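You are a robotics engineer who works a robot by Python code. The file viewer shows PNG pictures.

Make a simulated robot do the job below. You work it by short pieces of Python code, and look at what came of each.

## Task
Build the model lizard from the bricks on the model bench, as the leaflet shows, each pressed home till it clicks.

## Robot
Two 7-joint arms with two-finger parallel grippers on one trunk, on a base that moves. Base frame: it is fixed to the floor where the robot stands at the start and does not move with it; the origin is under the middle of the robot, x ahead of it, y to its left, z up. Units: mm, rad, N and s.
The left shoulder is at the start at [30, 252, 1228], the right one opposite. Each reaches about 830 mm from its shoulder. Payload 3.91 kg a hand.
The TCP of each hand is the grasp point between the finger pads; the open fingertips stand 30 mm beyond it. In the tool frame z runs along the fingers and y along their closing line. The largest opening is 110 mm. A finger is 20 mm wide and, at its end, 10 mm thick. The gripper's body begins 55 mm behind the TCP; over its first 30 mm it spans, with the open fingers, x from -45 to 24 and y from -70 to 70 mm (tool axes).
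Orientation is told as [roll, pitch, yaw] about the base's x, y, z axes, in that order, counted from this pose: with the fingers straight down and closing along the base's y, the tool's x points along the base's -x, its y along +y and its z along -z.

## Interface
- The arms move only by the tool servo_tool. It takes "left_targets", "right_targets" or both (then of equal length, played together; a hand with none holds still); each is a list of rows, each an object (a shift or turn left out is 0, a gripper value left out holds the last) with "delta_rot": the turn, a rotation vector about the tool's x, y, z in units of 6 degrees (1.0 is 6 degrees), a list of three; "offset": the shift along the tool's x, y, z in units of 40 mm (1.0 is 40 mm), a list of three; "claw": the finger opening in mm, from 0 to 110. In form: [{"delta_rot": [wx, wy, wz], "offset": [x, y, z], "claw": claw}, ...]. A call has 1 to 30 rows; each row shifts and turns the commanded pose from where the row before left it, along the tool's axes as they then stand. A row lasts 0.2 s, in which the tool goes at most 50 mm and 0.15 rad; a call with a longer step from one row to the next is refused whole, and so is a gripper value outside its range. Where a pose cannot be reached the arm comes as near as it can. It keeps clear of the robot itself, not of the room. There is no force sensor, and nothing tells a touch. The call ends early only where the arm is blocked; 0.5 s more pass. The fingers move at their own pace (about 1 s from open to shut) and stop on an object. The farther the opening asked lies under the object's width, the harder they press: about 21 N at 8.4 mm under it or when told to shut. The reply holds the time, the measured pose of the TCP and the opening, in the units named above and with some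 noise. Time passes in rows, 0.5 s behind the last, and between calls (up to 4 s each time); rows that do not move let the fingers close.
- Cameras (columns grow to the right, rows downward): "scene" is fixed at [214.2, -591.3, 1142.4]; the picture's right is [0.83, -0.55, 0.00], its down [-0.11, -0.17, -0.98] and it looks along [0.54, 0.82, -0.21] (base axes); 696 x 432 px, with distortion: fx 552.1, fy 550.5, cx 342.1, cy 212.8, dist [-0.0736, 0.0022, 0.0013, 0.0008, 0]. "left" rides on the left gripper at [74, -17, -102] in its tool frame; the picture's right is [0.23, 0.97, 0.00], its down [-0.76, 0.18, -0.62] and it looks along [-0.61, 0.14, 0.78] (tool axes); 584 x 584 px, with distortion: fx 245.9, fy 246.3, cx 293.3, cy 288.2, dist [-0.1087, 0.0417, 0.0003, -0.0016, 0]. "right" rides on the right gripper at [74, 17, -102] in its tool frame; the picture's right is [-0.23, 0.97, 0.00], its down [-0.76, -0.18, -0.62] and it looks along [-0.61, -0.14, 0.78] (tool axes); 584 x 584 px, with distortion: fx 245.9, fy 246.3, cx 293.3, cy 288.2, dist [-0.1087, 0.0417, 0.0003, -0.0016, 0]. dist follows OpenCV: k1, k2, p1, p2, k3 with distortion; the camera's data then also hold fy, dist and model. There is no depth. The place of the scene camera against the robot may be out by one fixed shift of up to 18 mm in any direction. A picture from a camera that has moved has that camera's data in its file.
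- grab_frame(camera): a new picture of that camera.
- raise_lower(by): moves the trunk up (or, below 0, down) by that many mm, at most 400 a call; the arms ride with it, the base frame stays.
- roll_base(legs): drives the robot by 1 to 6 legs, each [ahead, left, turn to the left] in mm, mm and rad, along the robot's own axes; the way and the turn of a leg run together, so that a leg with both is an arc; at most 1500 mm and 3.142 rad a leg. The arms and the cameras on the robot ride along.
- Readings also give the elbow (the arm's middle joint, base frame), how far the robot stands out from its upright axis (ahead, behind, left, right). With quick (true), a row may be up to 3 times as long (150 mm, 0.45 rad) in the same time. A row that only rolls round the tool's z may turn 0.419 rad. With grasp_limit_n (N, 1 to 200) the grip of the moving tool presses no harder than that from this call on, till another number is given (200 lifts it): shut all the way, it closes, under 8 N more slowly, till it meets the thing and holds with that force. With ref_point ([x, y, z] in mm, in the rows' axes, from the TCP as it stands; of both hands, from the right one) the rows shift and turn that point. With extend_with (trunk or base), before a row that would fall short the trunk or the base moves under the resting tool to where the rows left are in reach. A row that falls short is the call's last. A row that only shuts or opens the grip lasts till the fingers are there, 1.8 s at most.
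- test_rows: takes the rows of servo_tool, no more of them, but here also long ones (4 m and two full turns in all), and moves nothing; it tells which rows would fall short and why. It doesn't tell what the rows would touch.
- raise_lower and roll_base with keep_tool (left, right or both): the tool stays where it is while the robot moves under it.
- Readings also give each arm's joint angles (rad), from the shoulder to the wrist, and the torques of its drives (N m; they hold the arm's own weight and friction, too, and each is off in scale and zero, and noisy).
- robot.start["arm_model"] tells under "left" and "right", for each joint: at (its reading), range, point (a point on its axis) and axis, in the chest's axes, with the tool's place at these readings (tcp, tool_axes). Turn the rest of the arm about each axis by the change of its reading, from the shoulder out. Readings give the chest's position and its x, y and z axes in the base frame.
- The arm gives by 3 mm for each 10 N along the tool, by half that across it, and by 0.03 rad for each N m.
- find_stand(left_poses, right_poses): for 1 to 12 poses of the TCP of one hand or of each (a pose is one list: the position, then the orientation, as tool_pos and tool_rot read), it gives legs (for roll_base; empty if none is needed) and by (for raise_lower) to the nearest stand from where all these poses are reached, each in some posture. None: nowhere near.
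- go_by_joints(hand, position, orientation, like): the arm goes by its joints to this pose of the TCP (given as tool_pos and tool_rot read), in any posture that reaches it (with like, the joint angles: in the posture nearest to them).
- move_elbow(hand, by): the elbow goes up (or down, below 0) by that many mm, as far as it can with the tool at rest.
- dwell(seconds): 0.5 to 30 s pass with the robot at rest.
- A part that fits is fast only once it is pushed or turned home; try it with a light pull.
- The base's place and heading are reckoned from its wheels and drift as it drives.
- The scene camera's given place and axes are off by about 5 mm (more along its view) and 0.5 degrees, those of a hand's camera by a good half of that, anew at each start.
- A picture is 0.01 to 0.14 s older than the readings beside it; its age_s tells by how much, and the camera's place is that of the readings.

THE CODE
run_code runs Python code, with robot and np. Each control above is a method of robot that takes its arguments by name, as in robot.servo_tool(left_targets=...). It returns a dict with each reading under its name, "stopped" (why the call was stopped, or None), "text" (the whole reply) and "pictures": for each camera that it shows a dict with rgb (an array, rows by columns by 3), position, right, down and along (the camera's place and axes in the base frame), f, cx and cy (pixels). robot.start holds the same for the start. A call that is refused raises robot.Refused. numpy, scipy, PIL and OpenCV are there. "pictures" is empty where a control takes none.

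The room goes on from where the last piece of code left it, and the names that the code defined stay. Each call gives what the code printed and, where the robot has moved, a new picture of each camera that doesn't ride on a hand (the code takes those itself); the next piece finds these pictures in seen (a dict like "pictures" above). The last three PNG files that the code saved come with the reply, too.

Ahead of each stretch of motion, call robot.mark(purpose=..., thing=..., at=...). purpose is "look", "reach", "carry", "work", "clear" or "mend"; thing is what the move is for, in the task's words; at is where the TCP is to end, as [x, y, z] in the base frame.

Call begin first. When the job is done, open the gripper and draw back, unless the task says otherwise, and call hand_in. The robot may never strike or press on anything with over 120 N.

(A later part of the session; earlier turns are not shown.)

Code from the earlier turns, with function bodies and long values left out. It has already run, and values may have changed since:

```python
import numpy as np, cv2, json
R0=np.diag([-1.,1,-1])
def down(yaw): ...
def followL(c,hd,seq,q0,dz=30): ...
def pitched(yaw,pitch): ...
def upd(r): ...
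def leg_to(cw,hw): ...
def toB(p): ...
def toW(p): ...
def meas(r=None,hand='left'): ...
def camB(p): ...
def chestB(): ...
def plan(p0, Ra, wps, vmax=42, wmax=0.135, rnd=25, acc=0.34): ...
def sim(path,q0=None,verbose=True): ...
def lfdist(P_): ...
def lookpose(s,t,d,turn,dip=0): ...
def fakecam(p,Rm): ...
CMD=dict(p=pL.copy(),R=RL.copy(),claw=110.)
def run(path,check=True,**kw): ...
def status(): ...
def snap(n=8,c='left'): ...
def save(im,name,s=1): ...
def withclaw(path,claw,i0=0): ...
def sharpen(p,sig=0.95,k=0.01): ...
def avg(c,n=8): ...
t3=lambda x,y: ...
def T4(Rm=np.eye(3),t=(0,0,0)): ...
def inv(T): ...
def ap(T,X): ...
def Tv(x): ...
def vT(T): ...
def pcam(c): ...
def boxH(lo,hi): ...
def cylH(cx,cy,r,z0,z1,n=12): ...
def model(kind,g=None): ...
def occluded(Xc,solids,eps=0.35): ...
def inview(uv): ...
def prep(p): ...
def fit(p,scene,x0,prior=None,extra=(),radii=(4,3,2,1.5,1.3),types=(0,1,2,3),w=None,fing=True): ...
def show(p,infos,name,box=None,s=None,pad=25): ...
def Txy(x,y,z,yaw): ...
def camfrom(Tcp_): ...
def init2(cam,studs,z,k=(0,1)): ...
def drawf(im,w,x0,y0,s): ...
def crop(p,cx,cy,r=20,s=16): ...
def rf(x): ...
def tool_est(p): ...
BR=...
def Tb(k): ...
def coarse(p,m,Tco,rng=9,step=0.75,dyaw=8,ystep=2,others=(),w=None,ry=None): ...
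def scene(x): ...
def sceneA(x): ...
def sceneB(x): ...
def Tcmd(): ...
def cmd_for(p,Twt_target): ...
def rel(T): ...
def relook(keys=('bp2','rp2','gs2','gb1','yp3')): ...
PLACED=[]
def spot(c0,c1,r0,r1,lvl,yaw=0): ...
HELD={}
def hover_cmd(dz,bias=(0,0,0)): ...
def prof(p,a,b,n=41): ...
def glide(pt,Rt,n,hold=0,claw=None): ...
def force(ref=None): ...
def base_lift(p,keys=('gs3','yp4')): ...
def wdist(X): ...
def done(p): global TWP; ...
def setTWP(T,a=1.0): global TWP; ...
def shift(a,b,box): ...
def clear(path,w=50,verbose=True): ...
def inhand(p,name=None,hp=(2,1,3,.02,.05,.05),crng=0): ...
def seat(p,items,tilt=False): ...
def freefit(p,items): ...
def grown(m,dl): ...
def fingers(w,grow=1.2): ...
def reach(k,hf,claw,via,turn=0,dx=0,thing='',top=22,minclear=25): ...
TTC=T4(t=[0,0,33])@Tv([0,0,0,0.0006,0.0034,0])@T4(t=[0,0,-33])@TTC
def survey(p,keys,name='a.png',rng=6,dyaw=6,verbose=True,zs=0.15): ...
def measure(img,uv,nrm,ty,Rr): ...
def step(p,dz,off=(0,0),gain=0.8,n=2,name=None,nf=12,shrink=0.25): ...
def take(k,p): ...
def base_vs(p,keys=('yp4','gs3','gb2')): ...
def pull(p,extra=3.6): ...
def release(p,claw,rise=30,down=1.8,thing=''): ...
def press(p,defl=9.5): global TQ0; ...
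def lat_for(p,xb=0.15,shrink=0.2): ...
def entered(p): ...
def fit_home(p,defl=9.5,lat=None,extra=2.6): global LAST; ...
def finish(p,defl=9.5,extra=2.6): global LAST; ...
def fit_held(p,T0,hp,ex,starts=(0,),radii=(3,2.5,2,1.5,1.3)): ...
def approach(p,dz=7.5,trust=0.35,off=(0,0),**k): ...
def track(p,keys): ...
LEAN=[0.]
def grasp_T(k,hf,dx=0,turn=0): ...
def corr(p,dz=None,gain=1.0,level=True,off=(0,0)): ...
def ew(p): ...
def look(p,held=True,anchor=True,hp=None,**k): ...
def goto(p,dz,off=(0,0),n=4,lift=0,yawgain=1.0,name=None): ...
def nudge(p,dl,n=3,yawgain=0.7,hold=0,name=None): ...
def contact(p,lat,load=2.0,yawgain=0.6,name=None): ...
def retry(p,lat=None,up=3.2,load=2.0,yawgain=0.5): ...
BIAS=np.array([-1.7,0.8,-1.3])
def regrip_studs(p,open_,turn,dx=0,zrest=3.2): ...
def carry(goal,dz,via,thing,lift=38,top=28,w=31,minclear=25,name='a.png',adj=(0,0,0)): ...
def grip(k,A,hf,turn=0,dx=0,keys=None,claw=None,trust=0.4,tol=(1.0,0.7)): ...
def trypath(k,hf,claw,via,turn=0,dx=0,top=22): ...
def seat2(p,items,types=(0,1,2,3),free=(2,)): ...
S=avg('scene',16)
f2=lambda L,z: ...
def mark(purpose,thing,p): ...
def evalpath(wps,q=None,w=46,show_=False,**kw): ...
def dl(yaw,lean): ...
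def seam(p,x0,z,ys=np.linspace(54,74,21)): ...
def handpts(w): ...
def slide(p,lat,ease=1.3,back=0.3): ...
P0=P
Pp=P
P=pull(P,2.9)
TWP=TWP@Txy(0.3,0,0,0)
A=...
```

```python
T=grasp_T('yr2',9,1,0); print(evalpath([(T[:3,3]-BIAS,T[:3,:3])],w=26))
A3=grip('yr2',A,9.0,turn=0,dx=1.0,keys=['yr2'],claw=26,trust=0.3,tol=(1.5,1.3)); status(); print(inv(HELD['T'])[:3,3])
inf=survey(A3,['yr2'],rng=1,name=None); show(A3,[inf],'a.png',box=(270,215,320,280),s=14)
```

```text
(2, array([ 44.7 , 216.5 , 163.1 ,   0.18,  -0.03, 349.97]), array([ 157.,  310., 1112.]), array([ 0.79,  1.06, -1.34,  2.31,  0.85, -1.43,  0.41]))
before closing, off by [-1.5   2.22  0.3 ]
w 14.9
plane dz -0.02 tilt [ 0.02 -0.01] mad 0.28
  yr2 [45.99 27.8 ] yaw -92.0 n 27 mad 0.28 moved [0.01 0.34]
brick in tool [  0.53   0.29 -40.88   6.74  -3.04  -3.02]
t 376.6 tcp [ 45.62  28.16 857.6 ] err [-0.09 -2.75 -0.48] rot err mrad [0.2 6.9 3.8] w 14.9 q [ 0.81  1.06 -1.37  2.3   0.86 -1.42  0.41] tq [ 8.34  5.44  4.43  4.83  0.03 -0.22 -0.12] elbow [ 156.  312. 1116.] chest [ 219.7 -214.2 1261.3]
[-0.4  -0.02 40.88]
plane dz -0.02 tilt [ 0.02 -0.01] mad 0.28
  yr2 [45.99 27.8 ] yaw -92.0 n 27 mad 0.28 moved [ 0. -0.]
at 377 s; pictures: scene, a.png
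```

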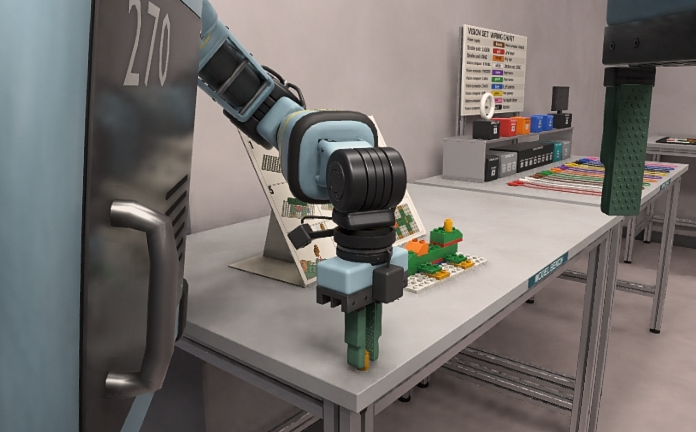

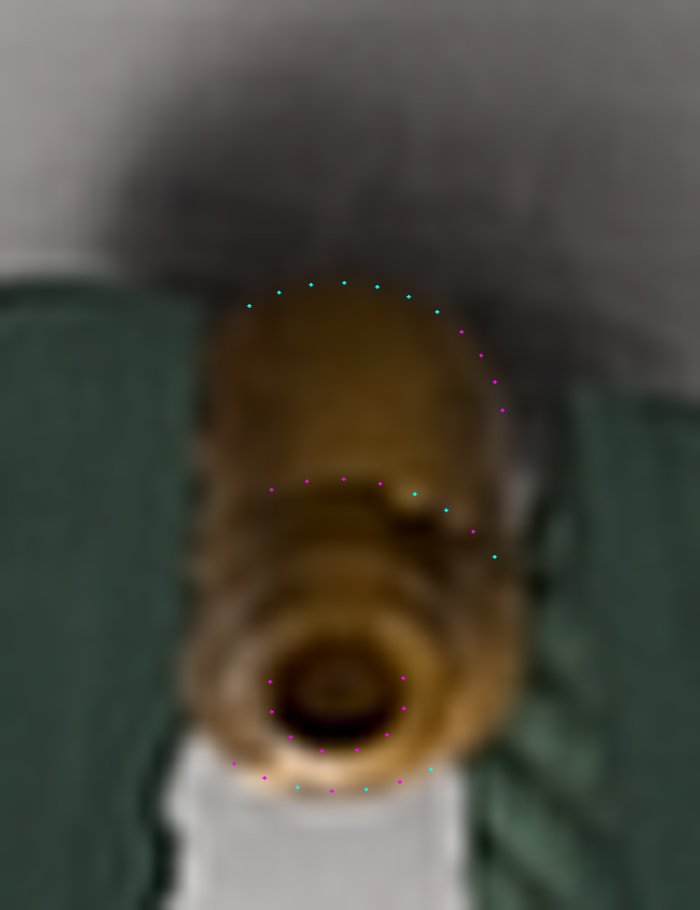

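```python
HELD['T0']=HELD['T0']@T4(t=[0,0,14])@Tv([0,0,0,-0.005,0,0])@T4(t=[0,0,-14])
cam=(inv(HELD['T0'])@TTC)[:3,3]; los=cam-np.array([-3,0,12.]); los=los/los[2]; HELD['T0']=HELD['T0']@T4(t=los*0.5); HELD['T']=HELD['T0'].copy(); print(los,rel(T4(R0)@HELD['T']))
HELD['goal']=spot(10,10,4,4,9,-90); h,hR=hover_cmd(11.5,bias=-BIAS); print(h)
P=carry(HELD['goal'],11.5,[(h+[-90,4,25],)],'yellow round brick (eye)',w=15,lift=30,top=24,adj=(-2.3,2.3,0))
save(P['rgb'],'b.png',2)
```

```text
[-0.54 -0.13  1.  ] [  0.25   0.15 -40.38   1.74  -3.03  -3.03]
[470.59 165.39 934.58]
rows 18 hand clear 92 arm clear 43 wall 270 ik err 0 margin 0.15 q [ 1.18  1.09 -1.12  0.87  1.41 -1.4  -1.15]
base n 1671 mad 0.25 | tool [168.1   73.46 110.06] | vis-cmd [ 0.91 -0.19 -0.73] | base by readings [-0.6  -1.55 -0.66  0.95  1.26  2.03]
held n 33 mad 0.39 grow -0.05 w 14.9 slip [-0.02  0.   -0.01  0.05  0.45  0.  ] 
   BRICK vs GOAL [-1.24  0.21 12.07  0.58 -2.19 -1.73]
offset u,v [0.32 1.22]
t 380.6 tcp [469.12 166.14 932.9 ] err [ 0.83 -1.56 -1.68] rot err mrad [-0.9  1.4  0. ] w 14.9 q [ 1.16  1.08 -1.09  0.85  1.39 -1.41 -1.16] tq [13.18  8.6   5.22  1.57  0.04 -0.09 -0.15] elbow [ 189.  281. 1177.] chest [ 218.3 -214.  1262.3]
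at 381 s; pictures: scene, a.png, b.png
```

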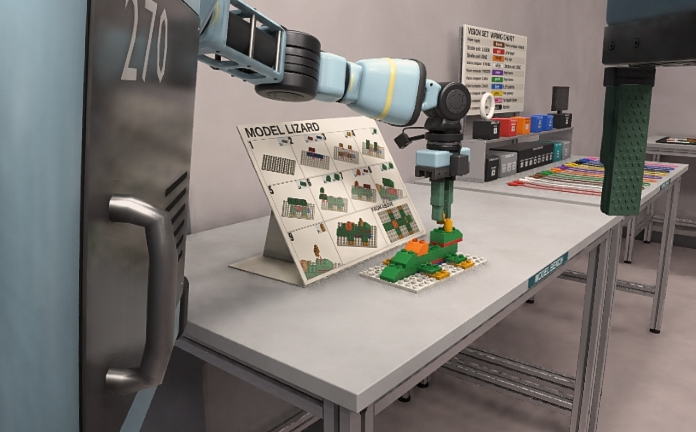

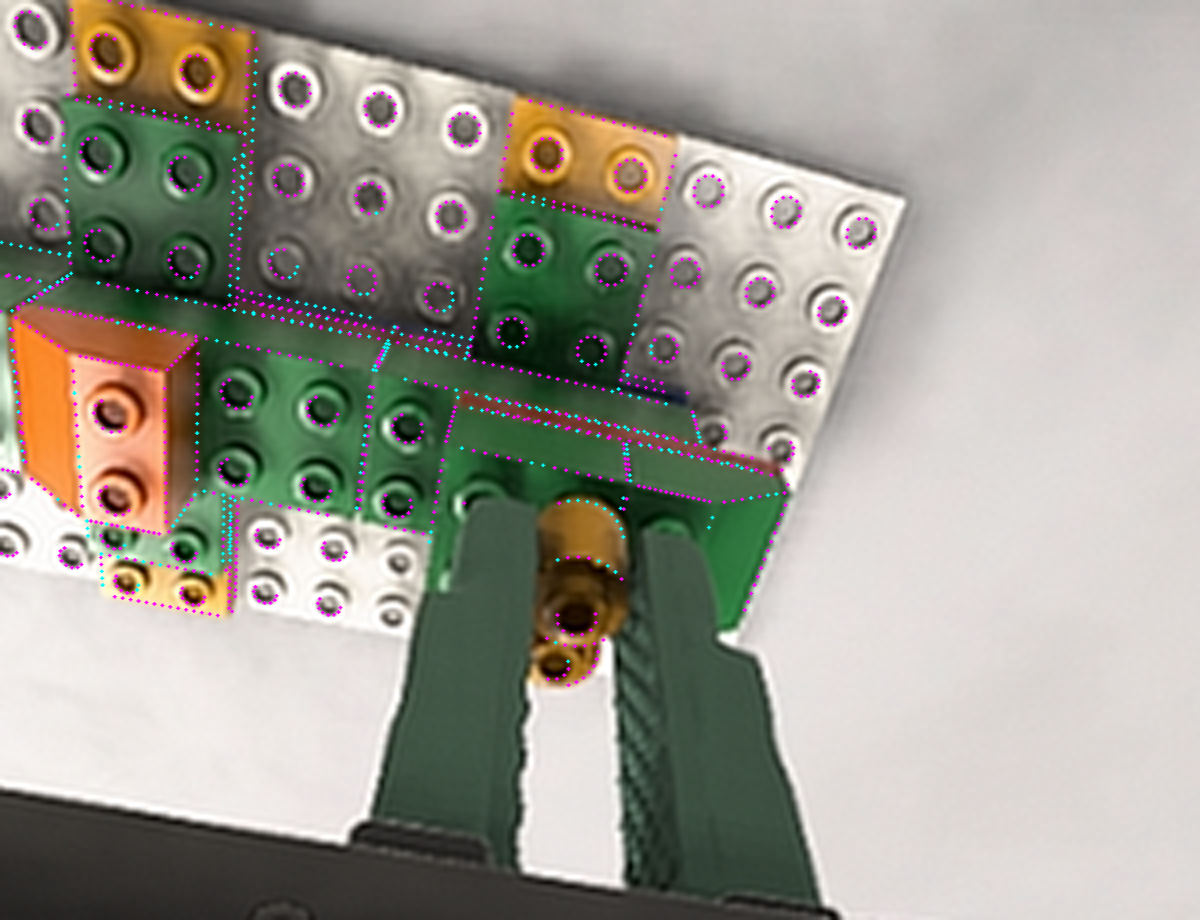

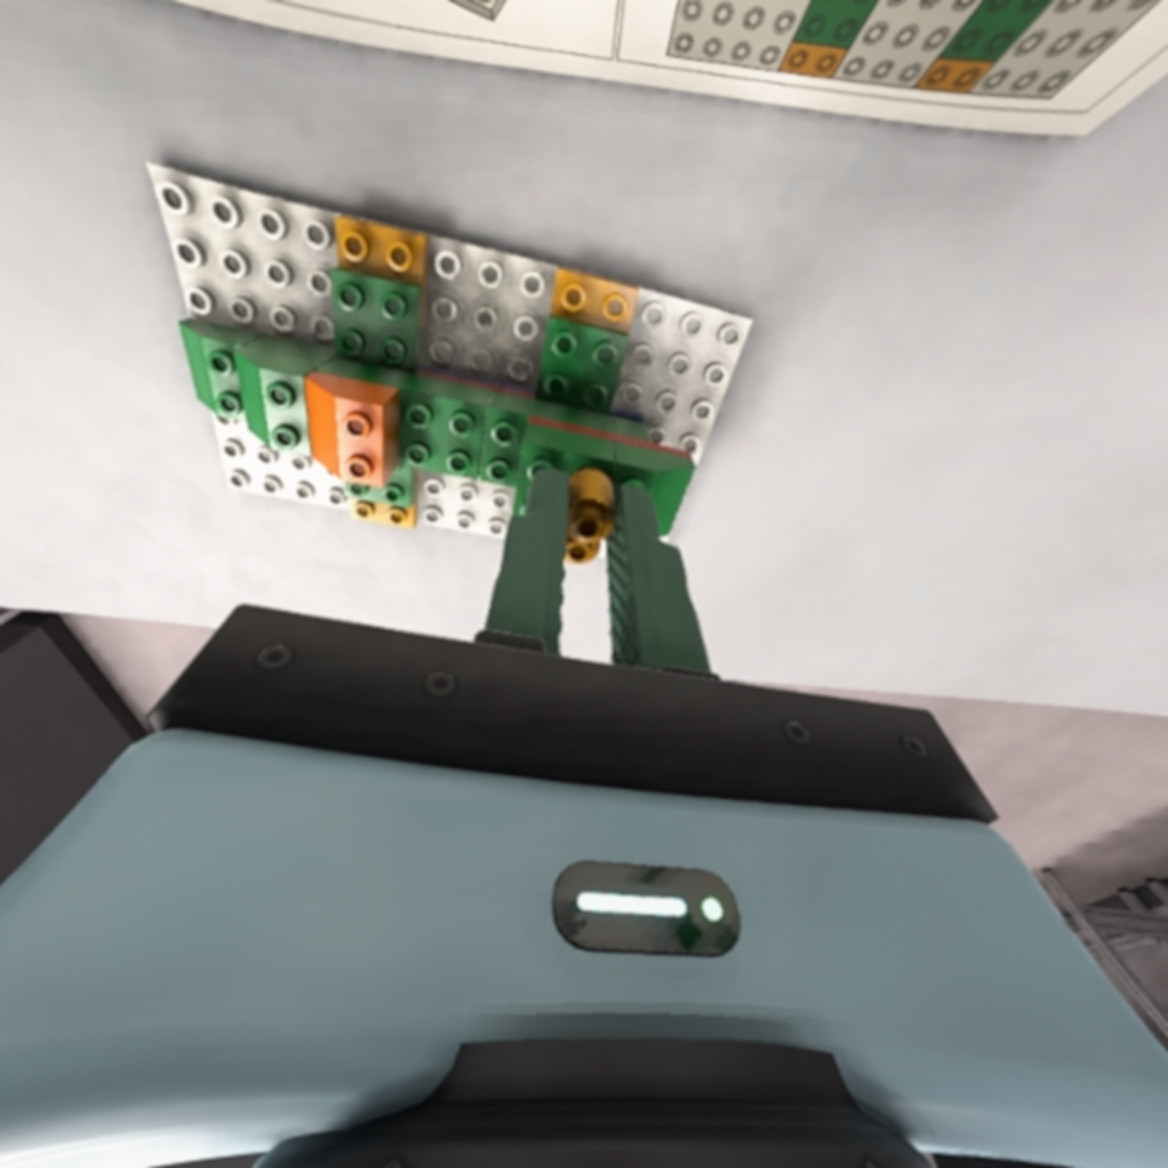

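```python
seat2(P,[x for x in PLACED if x[0] not in('bp1','bp2','rp2')],types=(0,))
seat(P,[x for x in PLACED if x[0] in('gs1','gb1','rp1','os','gs2','gs3','gp1','gp4')])
P=nudge(P,[-0.1,-0.9,-6.7],6,yawgain=0.0); status()
```

```text
yp4 (0,) not seen
   yp3 (0,) [ 0.    0.   -0.42] sd [0.   0.   0.45] n 24 mad 0.12
   yp2 (0,) [ 0.    0.   -0.24] sd [0.  0.  0.2] n 21 mad 0.12
   yp1 (0,) [-0.    0.   -0.14] sd [0.   0.   0.18] n 16 mad 0.07
   gp4 (0,) [-0.   -0.   -0.08] sd [0.   0.   0.15] n 38 mad 0.17
   gp3 (0,) [-0.   -0.   -0.35] sd [0.   0.   0.19] n 14 mad 0.20
   gp2 (0,) not seen
   gp1 (0,) [-0.    0.   -0.11] sd [0.   0.   0.22] n 45 mad 0.16
   gB1 (0,) [-0.   0.  -0.1] sd [0.   0.   0.19] n 19 mad 0.11
   gB2 (0,) [-0.    0.   -0.24] sd [0.   0.   0.13] n 35 mad 0.08
   gb2 (0,) not seen
   gs3 (0,) [-0.    0.   -0.61] sd [0.   0.   0.13] n 16 mad 0.11
   gs2 (0,) [-0.    0.   -0.46] sd [0.   0.   0.14] n 16 mad 0.17
   rp1 (0,) not seen
   os (0,) [-0.   0.  -0.6] sd [0.   0.   0.14] n 16 mad 0.07
   gb1 (0,) not seen
   gs1 (0,) not seen
   yr1 (0,) [ 0.    0.   -0.33] sd [0.   0.   0.25] n 5 mad 0.64
  seat gp4 dz 0.01 tilt [ 0. -0.] sd 0.12 n 90 mad 0.23
  seat gp1 dz -0.11 tilt [-0.  0.] sd 0.18 n 99 mad 0.19
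  seat gs3 dz 0.35 tilt [0. 0.] sd 0.06 n 95 mad 0.23
  seat gs2 dz 0.70 tilt [-0. -0.] sd 0.07 n 98 mad 0.28
  seat rp1 dz -0.05 tilt [-0.  0.] sd 0.30 n 18 mad 0.39
  seat os dz 0.11 tilt [-0. -0.] sd 0.06 n 127 mad 0.23
  seat gb1 dz 0.25 tilt [0. 0.] sd 0.17 n 37 mad 0.13
  seat gs1 dz 0.30 tilt [-0. -0.] sd 0.11 n 41 mad 0.15
cmd [-0.1 -0.9 -6.7] -> offset u,v [1.11 0.3 ] z 6.67 rot [ 0.38 -2.63 -1.78] vis-cmd [ 1.8  -0.16  0.56]
t 382.1 tcp [470.36 165.74 928.2 ] err [ 2.17 -1.05  0.32] rot err mrad [-0.9  1.4  0. ] w 14.9 q [ 1.15  1.06 -1.09  0.83  1.39 -1.4  -1.17] tq [13.24  8.44  4.91  1.4   0.   -0.15 -0.12] elbow [ 191.  281. 1177.] chest [ 218.3 -214.  1262.3]
at 382 s; pictures: scene
```

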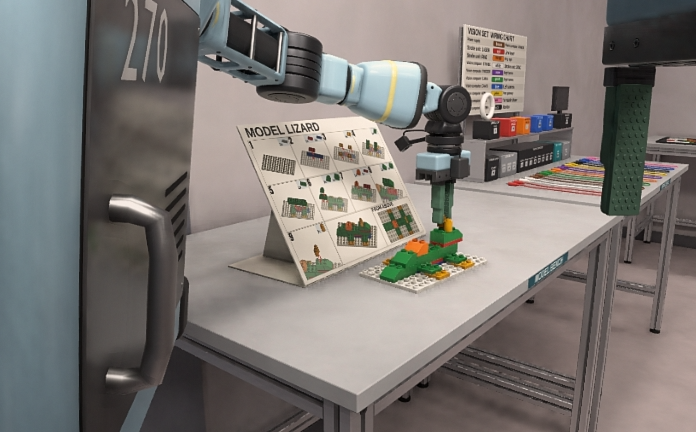

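```python
P=nudge(P,[-0.45,-0.1,-0.6],3,yawgain=0.0); status()
```

```text
cmd [-0.45 -0.1  -0.6 ] -> offset u,v [ 0.33 -0.11] z 5.50 rot [ 0.64 -2.13 -0.83] vis-cmd [ 1.44 -0.48 -0.01]
t 382.8 tcp [469.34 163.55 927.8 ] err [ 1.6  -3.15  0.52] rot err mrad [-0.9  1.4  0. ] w 14.9 q [ 1.15  1.07 -1.09  0.84  1.39 -1.4  -1.16] tq [13.42  9.17  5.16  1.34  0.08 -0.17 -0.16] elbow [ 188.  283. 1175.] chest [ 218.3 -213.9 1262.3]
at 383 s; pictures: scene
```

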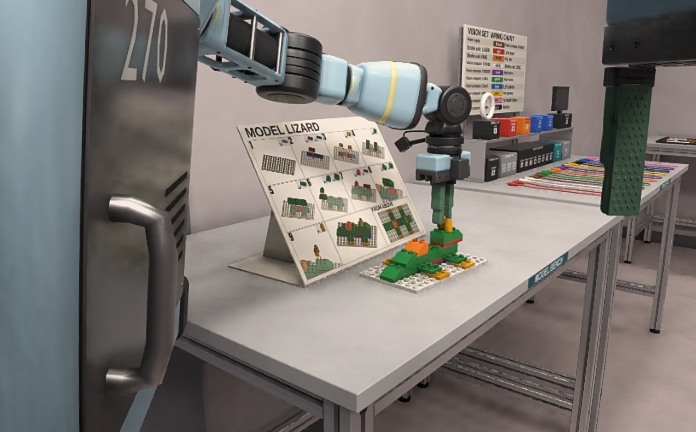

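```python
P0=P; P=contact(P,np.array([-0.05,0.05]),load=0.7,yawgain=0.0); status(); print(P['Tpt'][:3,3]); save(P['rgb'][170:310,220:370],'a.png',6)
```

```text
contact: lat [-0.05  0.05] -> offset u,v [0.25 0.31] z 3.04 rot [-0.64 -4.55  0.11] vis-cmd [ 1.48 -0.02  0.73]
t 384.0 tcp [468.84 165.28 925.8 ] err [ 1.15 -1.46  1.72] rot err mrad [-2.7  3.5  0. ] w 14.9 q [ 1.15  1.06 -1.09  0.82  1.39 -1.4  -1.18] tq [12.09  8.17  4.2   0.83 -0.22  0.05 -0.17] elbow [ 192.  281. 1175.] chest [ 217.8 -214.2 1262.3]
[168.14  72.68 101.02]
at 384 s; pictures: scene, a.png
```

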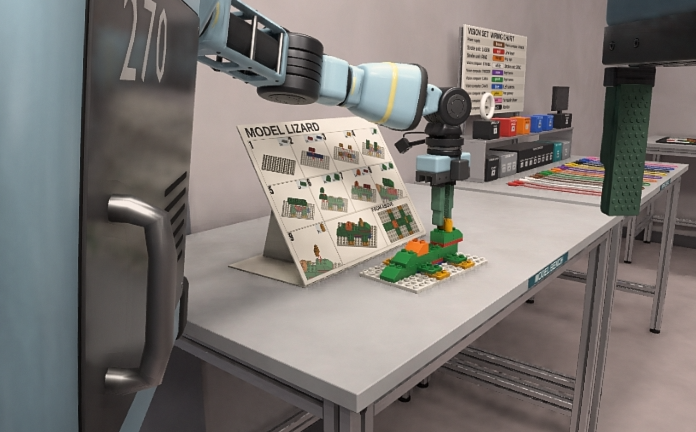

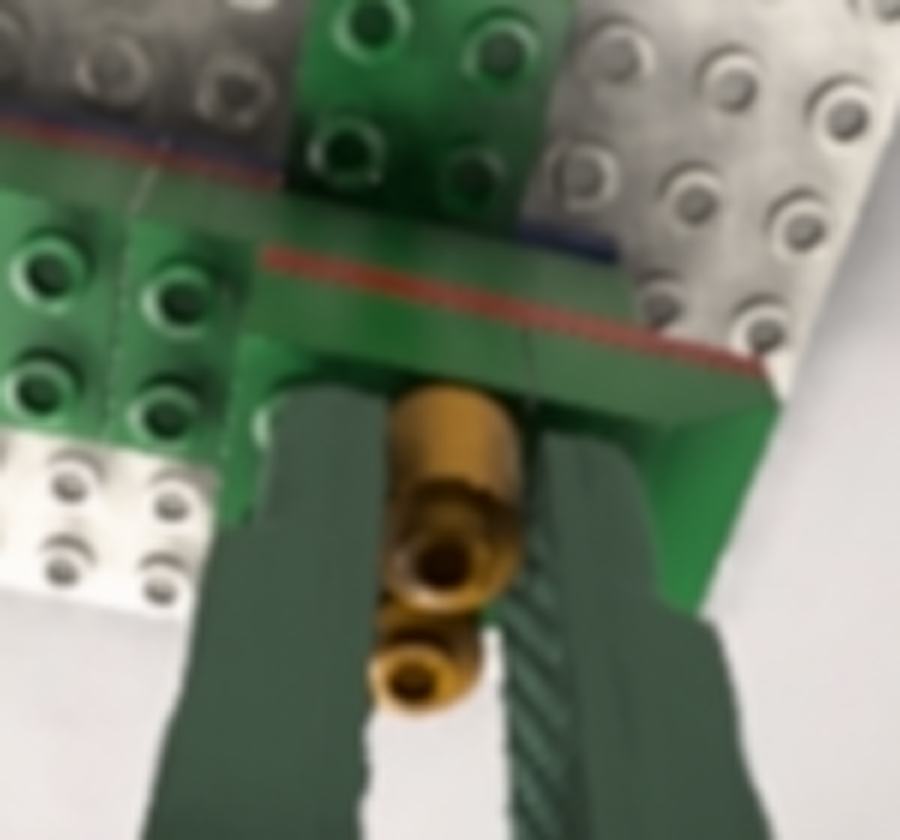

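```python
P0=P; P=press(P,9.0); status(); save(P['rgb'][170:310,220:370],'a.png',6)
for t in (0,1,2): seat2(P,[('yr2','round',HELD['goal'])]+PLACED[-1:],types=(t,))
```

```text
press: tool [168.09  72.58  98.1 ] dropped 2.92 vis-cmd [ 1.41 -0.12  9.12] F 20.4 w 14.9 brick [-0.26  0.36  0.13  4.12 -3.23  3.22]
  seat yr2 dz -0.06 tilt [-0.  0.] sd 0.11 n 33 mad 0.48
t 385.0 tcp [469.26 164.94 922.6 ] err [ 1.57 -1.81  9.82] rot err mrad [-3.3 -3.5  4. ] w 14.9 q [ 1.14  1.04 -1.09  0.8   1.38 -1.38 -1.18] tq [ 5.16  3.36  0.41  0.31  0.07  0.13 -0.12] elbow [ 188.  276. 1171.] chest [ 216.6 -214.5 1261.4]
   yr2 (0,) [-0.    0.   -0.48] sd [0.  0.  0.2] n 8 mad 0.39
   yr1 (0,) [0.   0.   0.27] sd [0.   0.   0.23] n 5 mad 0.36
   yr2 (1,) [-0.    0.    0.26] sd [0.   0.   0.13] n 14 mad 0.23
   yr1 (1,) [0.  0.  0.2] sd [0.  0.  0.2] n 11 mad 0.44
   yr2 (2,) not seen
   yr1 (2,) not seen
at 385 s; pictures: scene, a.png
```

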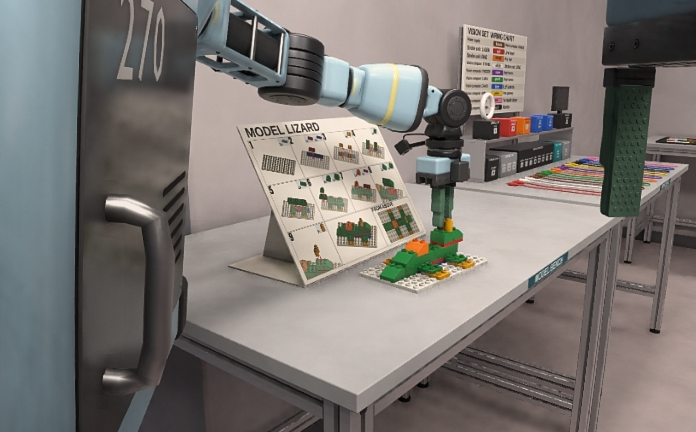

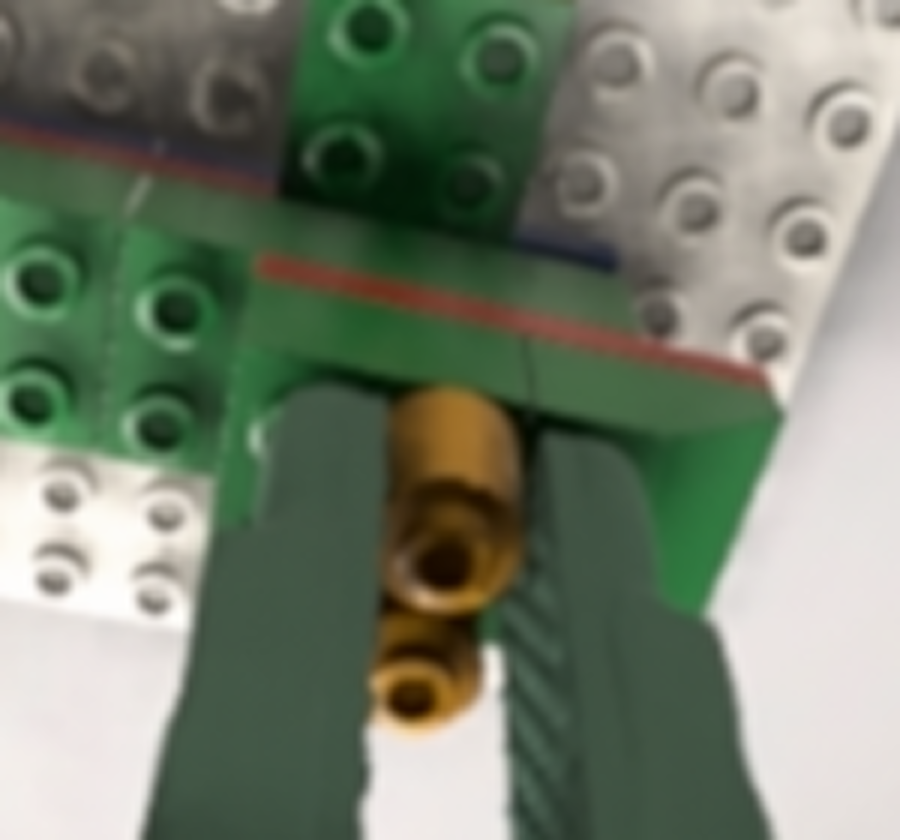

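```python
Pp=P; P=pull(P,3.3); status(); print(P['Twt'][:3,3]-P['cmd'], 'press base',rel(inv(TWP)@Pp['TWP']),'before',rel(inv(TWP)@P0['TWP'])); save(P['rgb'][170:310,220:370],'a.png',6)
for t in (0,1): seat2(P,[('yr2','round',HELD['goal'])]+PLACED[-1:],types=(t,))
S6=avg('scene',16); save(S6['rgb'][195:300,350:500],'b.png',8)
```

```text
pull: hand moved against base [ 0.38 -0.05  0.26] base by readings [  0.26  -2.08   1.12  -0.68 -10.17  -4.27] brick [  0.01  -0.09   0.26 -12.85   1.03   0.55] F -1.4
t 386.1 tcp [469.65 163.87 924.8 ] err [ 1.96 -2.88 -0.4 ] rot err mrad [-4.3 -2.4 -1. ] w 14.9 q [ 1.14  1.06 -1.09  0.83  1.38 -1.4  -1.17] tq [14.51  8.57  5.32  1.41  0.01 -0.22 -0.18] elbow [ 187.  279. 1174.] chest [ 217.7 -213.9 1263. ]
[ 1.78 -0.2  -3.04] press base [-0.63 -1.98  1.    0.55  0.15  0.62] before [-1.3  -2.27  0.41  1.31  1.33 -0.5 ]
   yr2 (0,) [-0.    0.   -0.02] sd [0.   0.   0.22] n 8 mad 0.49
   yr1 (0,) [0.   0.   0.32] sd [0.   0.   0.23] n 5 mad 0.42
   yr2 (1,) [-0.    0.    0.63] sd [0.   0.   0.13] n 15 mad 0.24
   yr1 (1,) [0.   0.   0.54] sd [0.   0.   0.18] n 11 mad 0.22
at 386 s; pictures: scene, a.png, b.png
```

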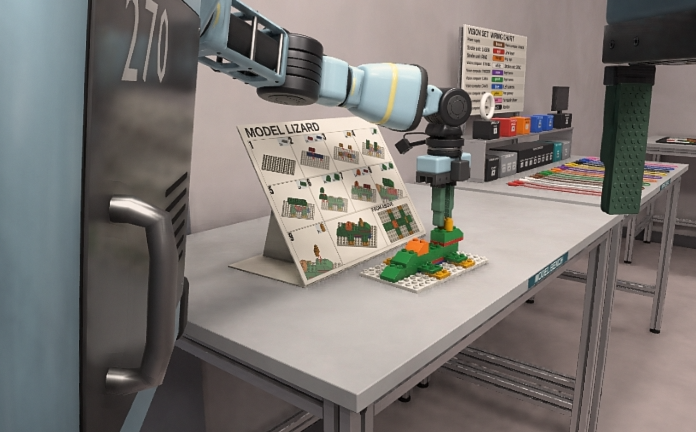

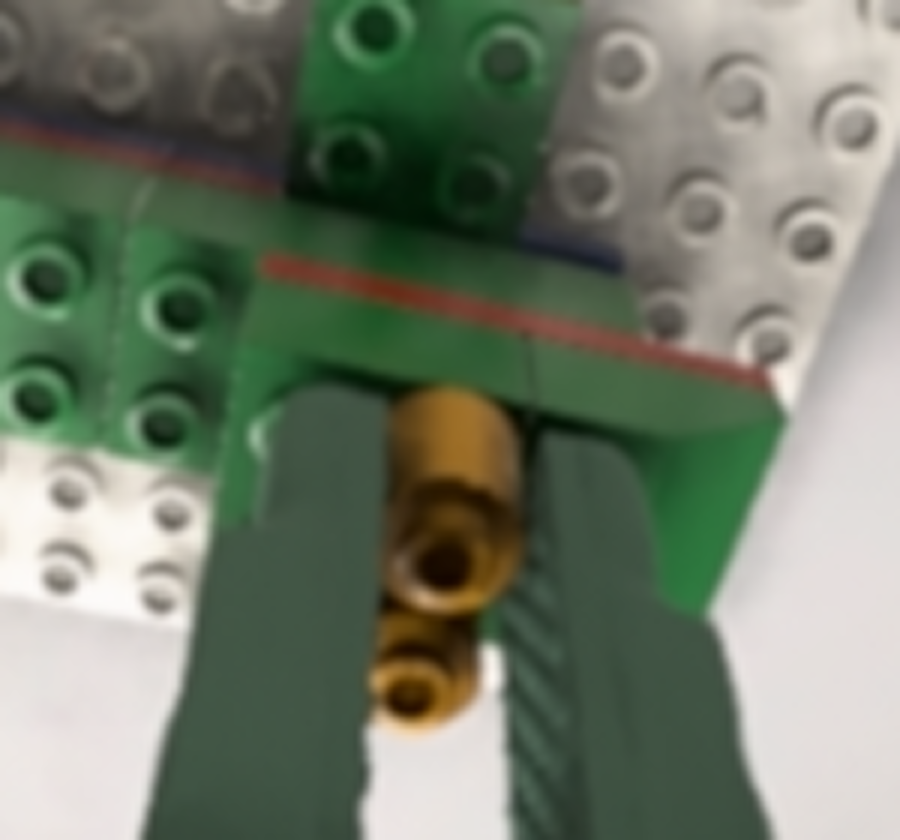

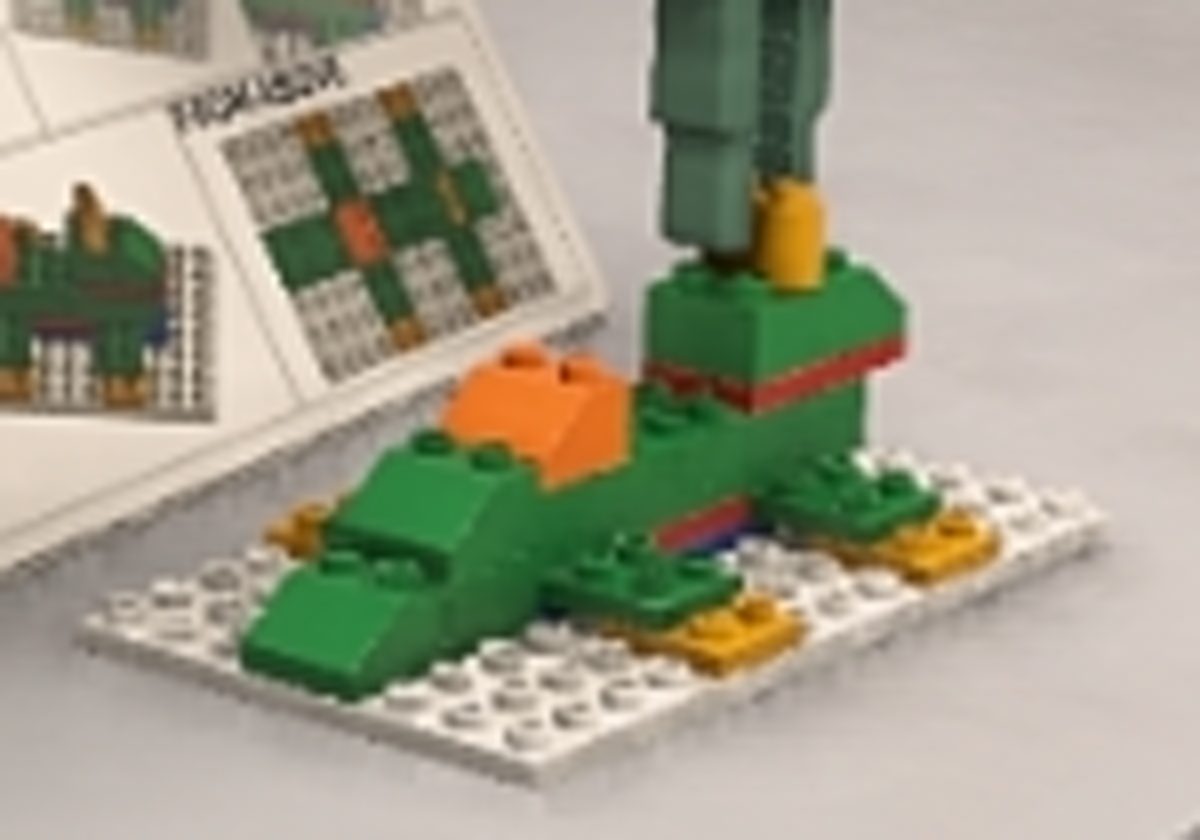

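```python
end=np.array([300,125,1000.]); p1=CMD['p']+[0,0,-1.8]; R_=CMD['R']; mark('clear','model lizard',end+BIAS)
run([(p1,R_,None),(p1,R_,None),(p1,R_,25)]); done(P)
wps=[(CMD['p']+[0,1,34],R_),(end,R_)]; print(evalpath(wps,w=50))
run(withclaw(plan(CMD['p'],CMD['R'],wps,rnd=24),50,2)); status()
S7=avg('scene',24); save(S7['rgb'][195:300,350:500],'b.png',8); print('leaflet',shift(S,S7,(275,200,335,270)))
Q=look(snap(20),held=False,name=None,rng=4.5); save(Q['rgb'],'a.png',2)
seat2(Q,[x for x in PLACED if x[0] not in('bp1','bp2','rp2')],types=(0,))
```

```text
(8, array([ 73.26,  93.13,  94.22,   0.55,  -0.23, 270.56]), array([ 148.,  389., 1232.]), array([ 1.03,  1.45, -1.07,  1.84,  1.46, -1.45, -0.51]))
t 389.1 tcp [ 301.67  123.95 1000.1 ] err [ 1.67 -1.05  0.1 ] rot err mrad [-2.2 -1.6  1. ] w 49.5 q [ 1.05  1.46 -1.08  1.84  1.46 -1.45 -0.51] tq [ 8.44  8.73  7.6   0.88  0.12 -0.2  -0.15] elbow [ 148.  390. 1233.] chest [ 219.5 -214.9 1261.6]
leaflet [ 0.02 -0.02]
base n 1861 mad 0.22 | tool [  4.69  16.98 176.6 ] | vis-cmd [1.32 1.14 0.4 ] | base by readings [-0.47 -2.85  0.37 -1.69  3.94 -1.06]
   yp4 (0,) [-0.   -0.   -0.37] sd [0.   0.   0.25] n 16 mad 0.18
   yp3 (0,) [ 0.   -0.    0.02] sd [0.   0.   0.18] n 16 mad 0.09
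   yp2 (0,) [ 0.   -0.    0.22] sd [0.   0.   0.25] n 21 mad 0.09
   yp1 (0,) [-0.   -0.    0.12] sd [0.   0.   0.29] n 19 mad 0.11
   gp4 (0,) [-0.   -0.    1.18] sd [0.   0.   0.25] n 37 mad 0.24
   gp3 (0,) [ 0.   -0.    0.36] sd [0.   0.   0.23] n 35 mad 0.15
   gp2 (0,) [ 0.  -0.  -0.1] sd [0.  0.  0.2] n 28 mad 0.16
   gp1 (0,) [0.   0.   0.06] sd [0.   0.   0.14] n 35 mad 0.15
   gB1 (0,) [-0.   -0.   -0.18] sd [0.   0.   0.22] n 16 mad 0.11
   gB2 (0,) [-0.   -0.    0.14] sd [0.   0.   0.17] n 27 mad 0.09
   gb2 (0,) not seen
   gs3 (0,) [-0.   -0.    2.51] sd [0.   0.   0.56] n 21 mad 0.25
   gs2 (0,) [-0.   -0.    0.01] sd [0.   0.   0.29] n 21 mad 0.12
   rp1 (0,) not seen
   os (0,) [ 0.    0.   -0.03] sd [0.   0.   0.22] n 18 mad 0.04
   gb1 (0,) [ 0.    0.   -0.05] sd [0.   0.   0.16] n 16 mad 0.09
   gs1 (0,) not seen
   yr1 (0,) [0.   0.   0.51] sd [0.   0.   0.19] n 8 mad 0.10
   yr2 (0,) [-0.    0.    0.29] sd [0.   0.   0.19] n 8 mad 0.14
at 389 s; pictures: scene, b.png, a.png
```

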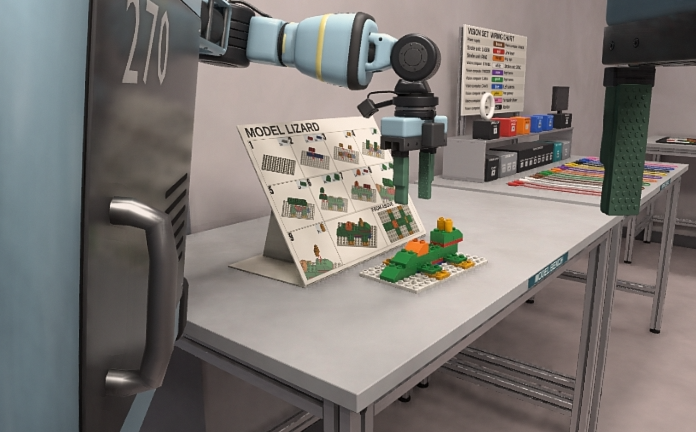

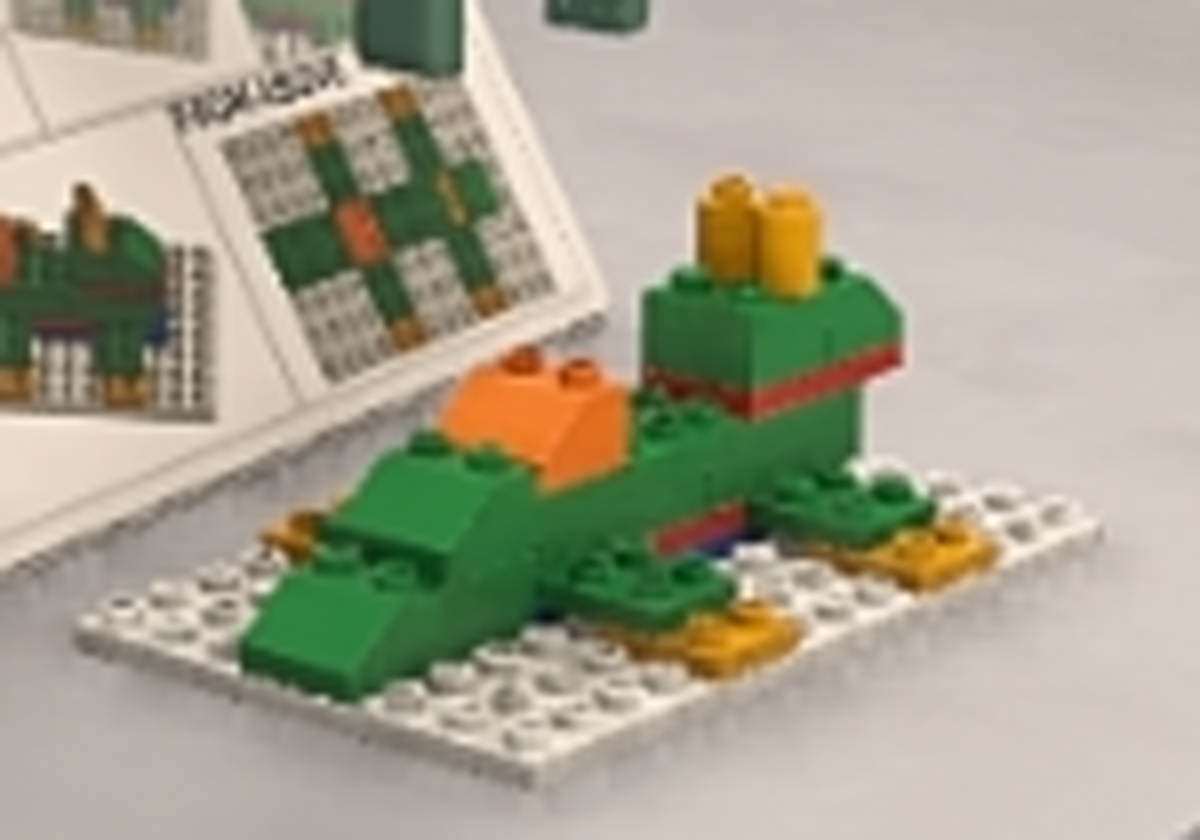

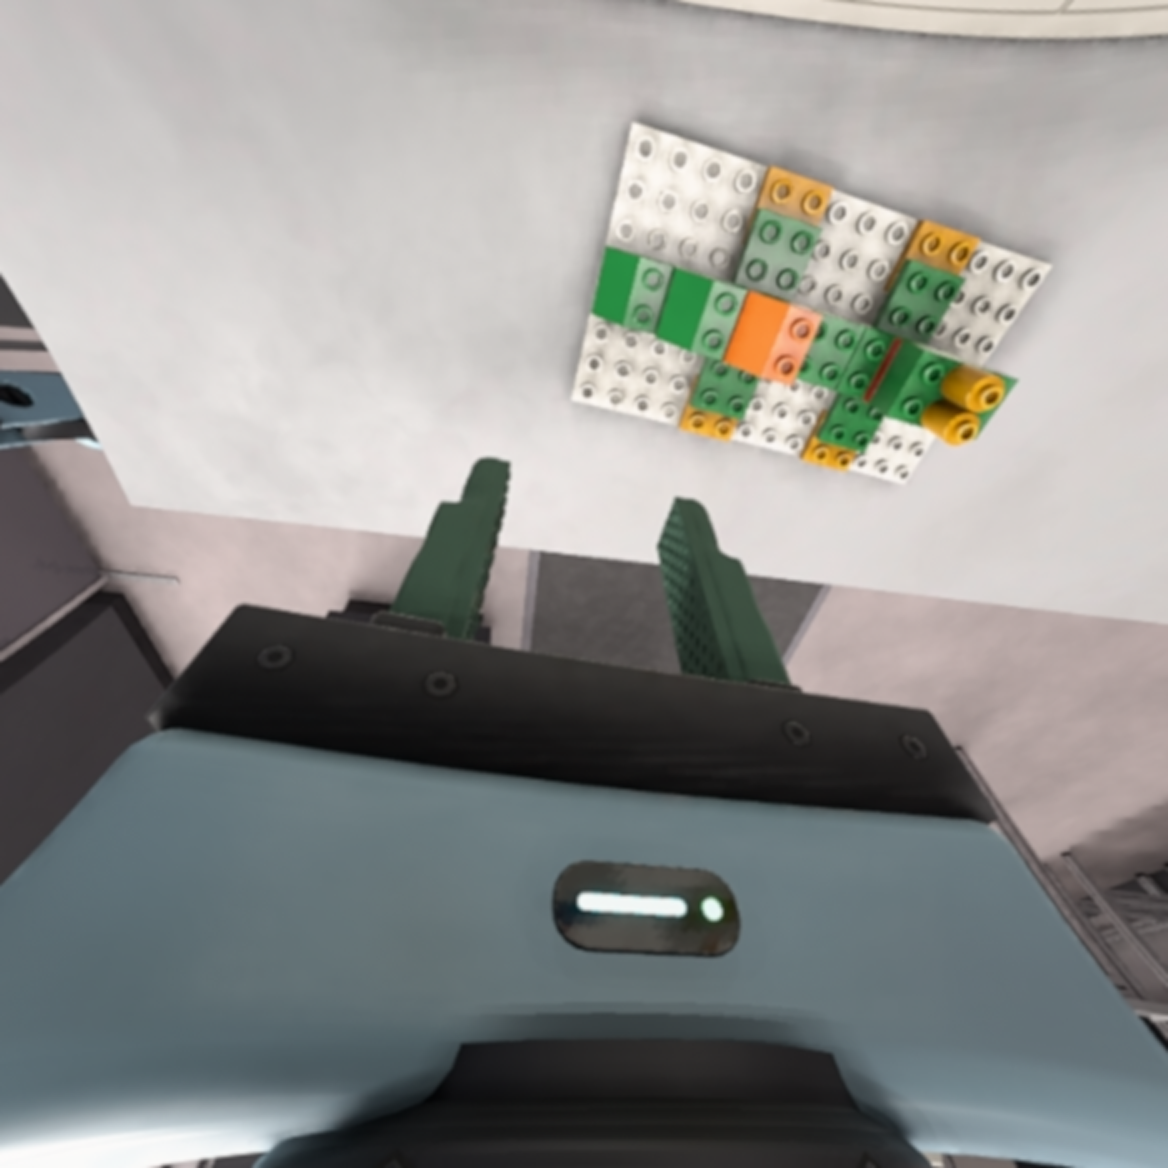

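```python
print('slanted view at the last pull'); seat2(P,[x for x in PLACED if x[0] in('gs3','gp4','gs2','os')],types=(0,)); seat(P,[x for x in PLACED if x[0] in('gs3','gp4')])
print('final view, all edges'); seat(Q,[x for x in PLACED if x[0] in('gs3','gp4','gs2','gp3')])
S8=avg('scene',40); save(S8['rgb'][235:296,372:440],'a.png',15); save(S8['rgb'][160:285,300:430],'b.png',8); print(len(PLACED),BR)
```

```text
slanted view at the last pull
   gp4 (0,) [-0.   -0.   -0.25] sd [0.   0.   0.13] n 35 mad 0.16
   gs3 (0,) [-0.    0.   -0.64] sd [0.   0.   0.13] n 15 mad 0.12
   gs2 (0,) [-0.    0.   -0.49] sd [0.   0.   0.14] n 16 mad 0.25
   os (0,) [-0.    0.   -0.63] sd [0.   0.   0.13] n 16 mad 0.14
  seat gp4 dz -0.07 tilt [ 0. -0.] sd 0.10 n 86 mad 0.17
  seat gs3 dz 0.16 tilt [0. 0.] sd 0.05 n 92 mad 0.25
final view, all edges
  seat gp4 dz 0.69 tilt [-0.  0.] sd 0.16 n 91 mad 0.31
  seat gp3 dz 0.12 tilt [-0.  0.] sd 0.17 n 82 mad 0.21
  seat gs3 dz -1.15 tilt [ 0. -0.] sd 0.37 n 122 mad 0.36
  seat gs2 dz -1.08 tilt [ 0. -0.] sd 0.22 n 95 mad 0.25
22 {}
at 389 s; pictures: a.png, b.png
```

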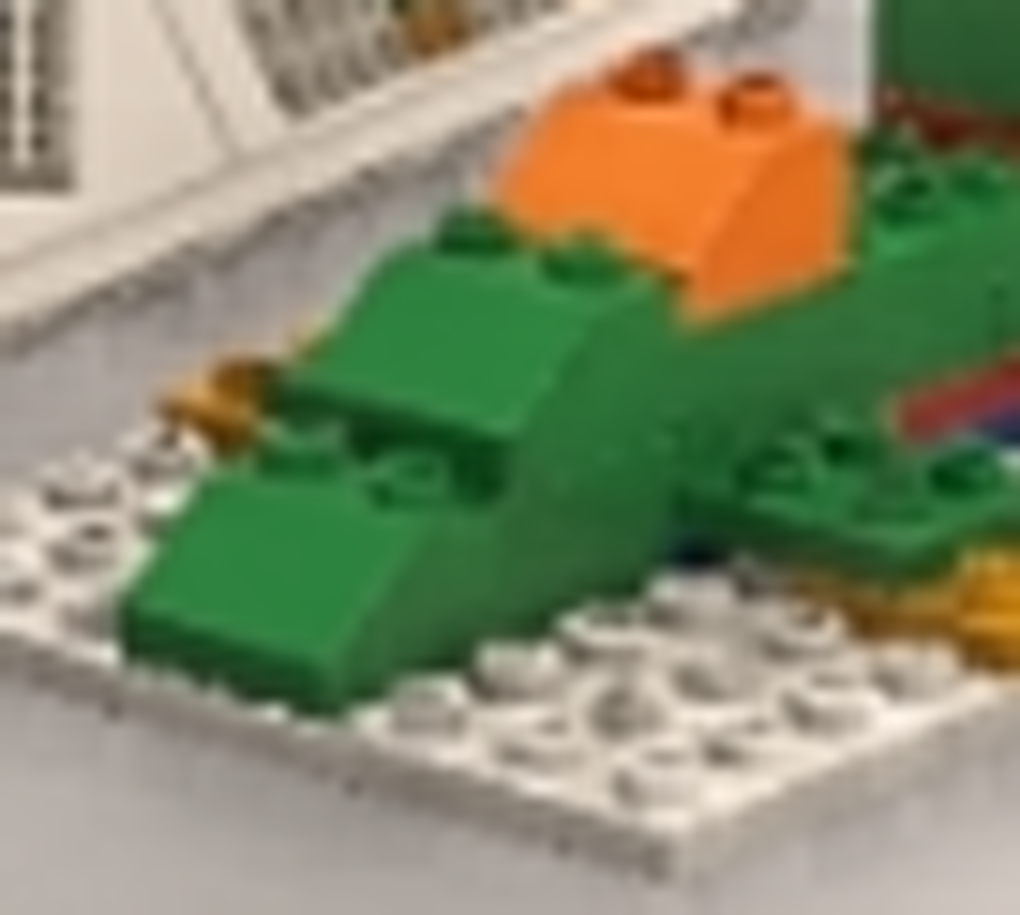

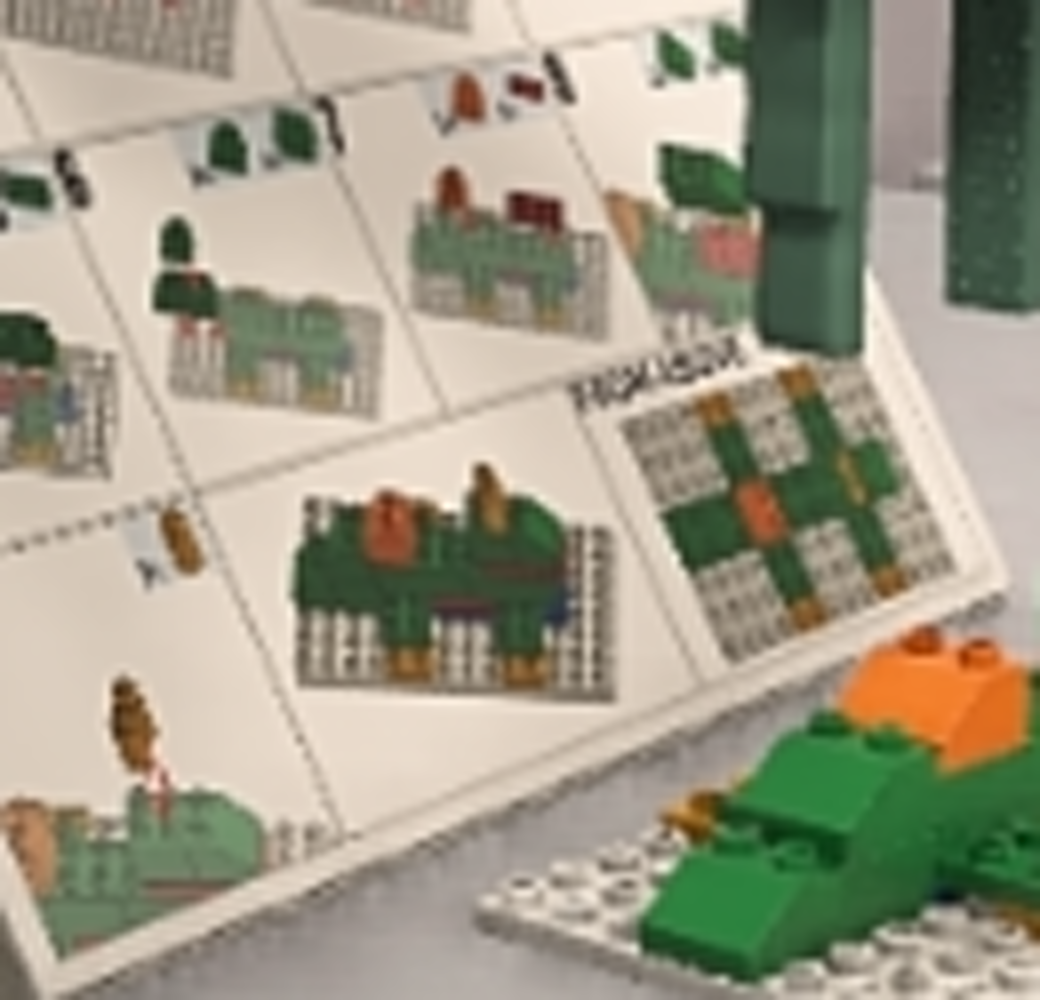

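Request:
hand_in()

```text
Handed in.
```

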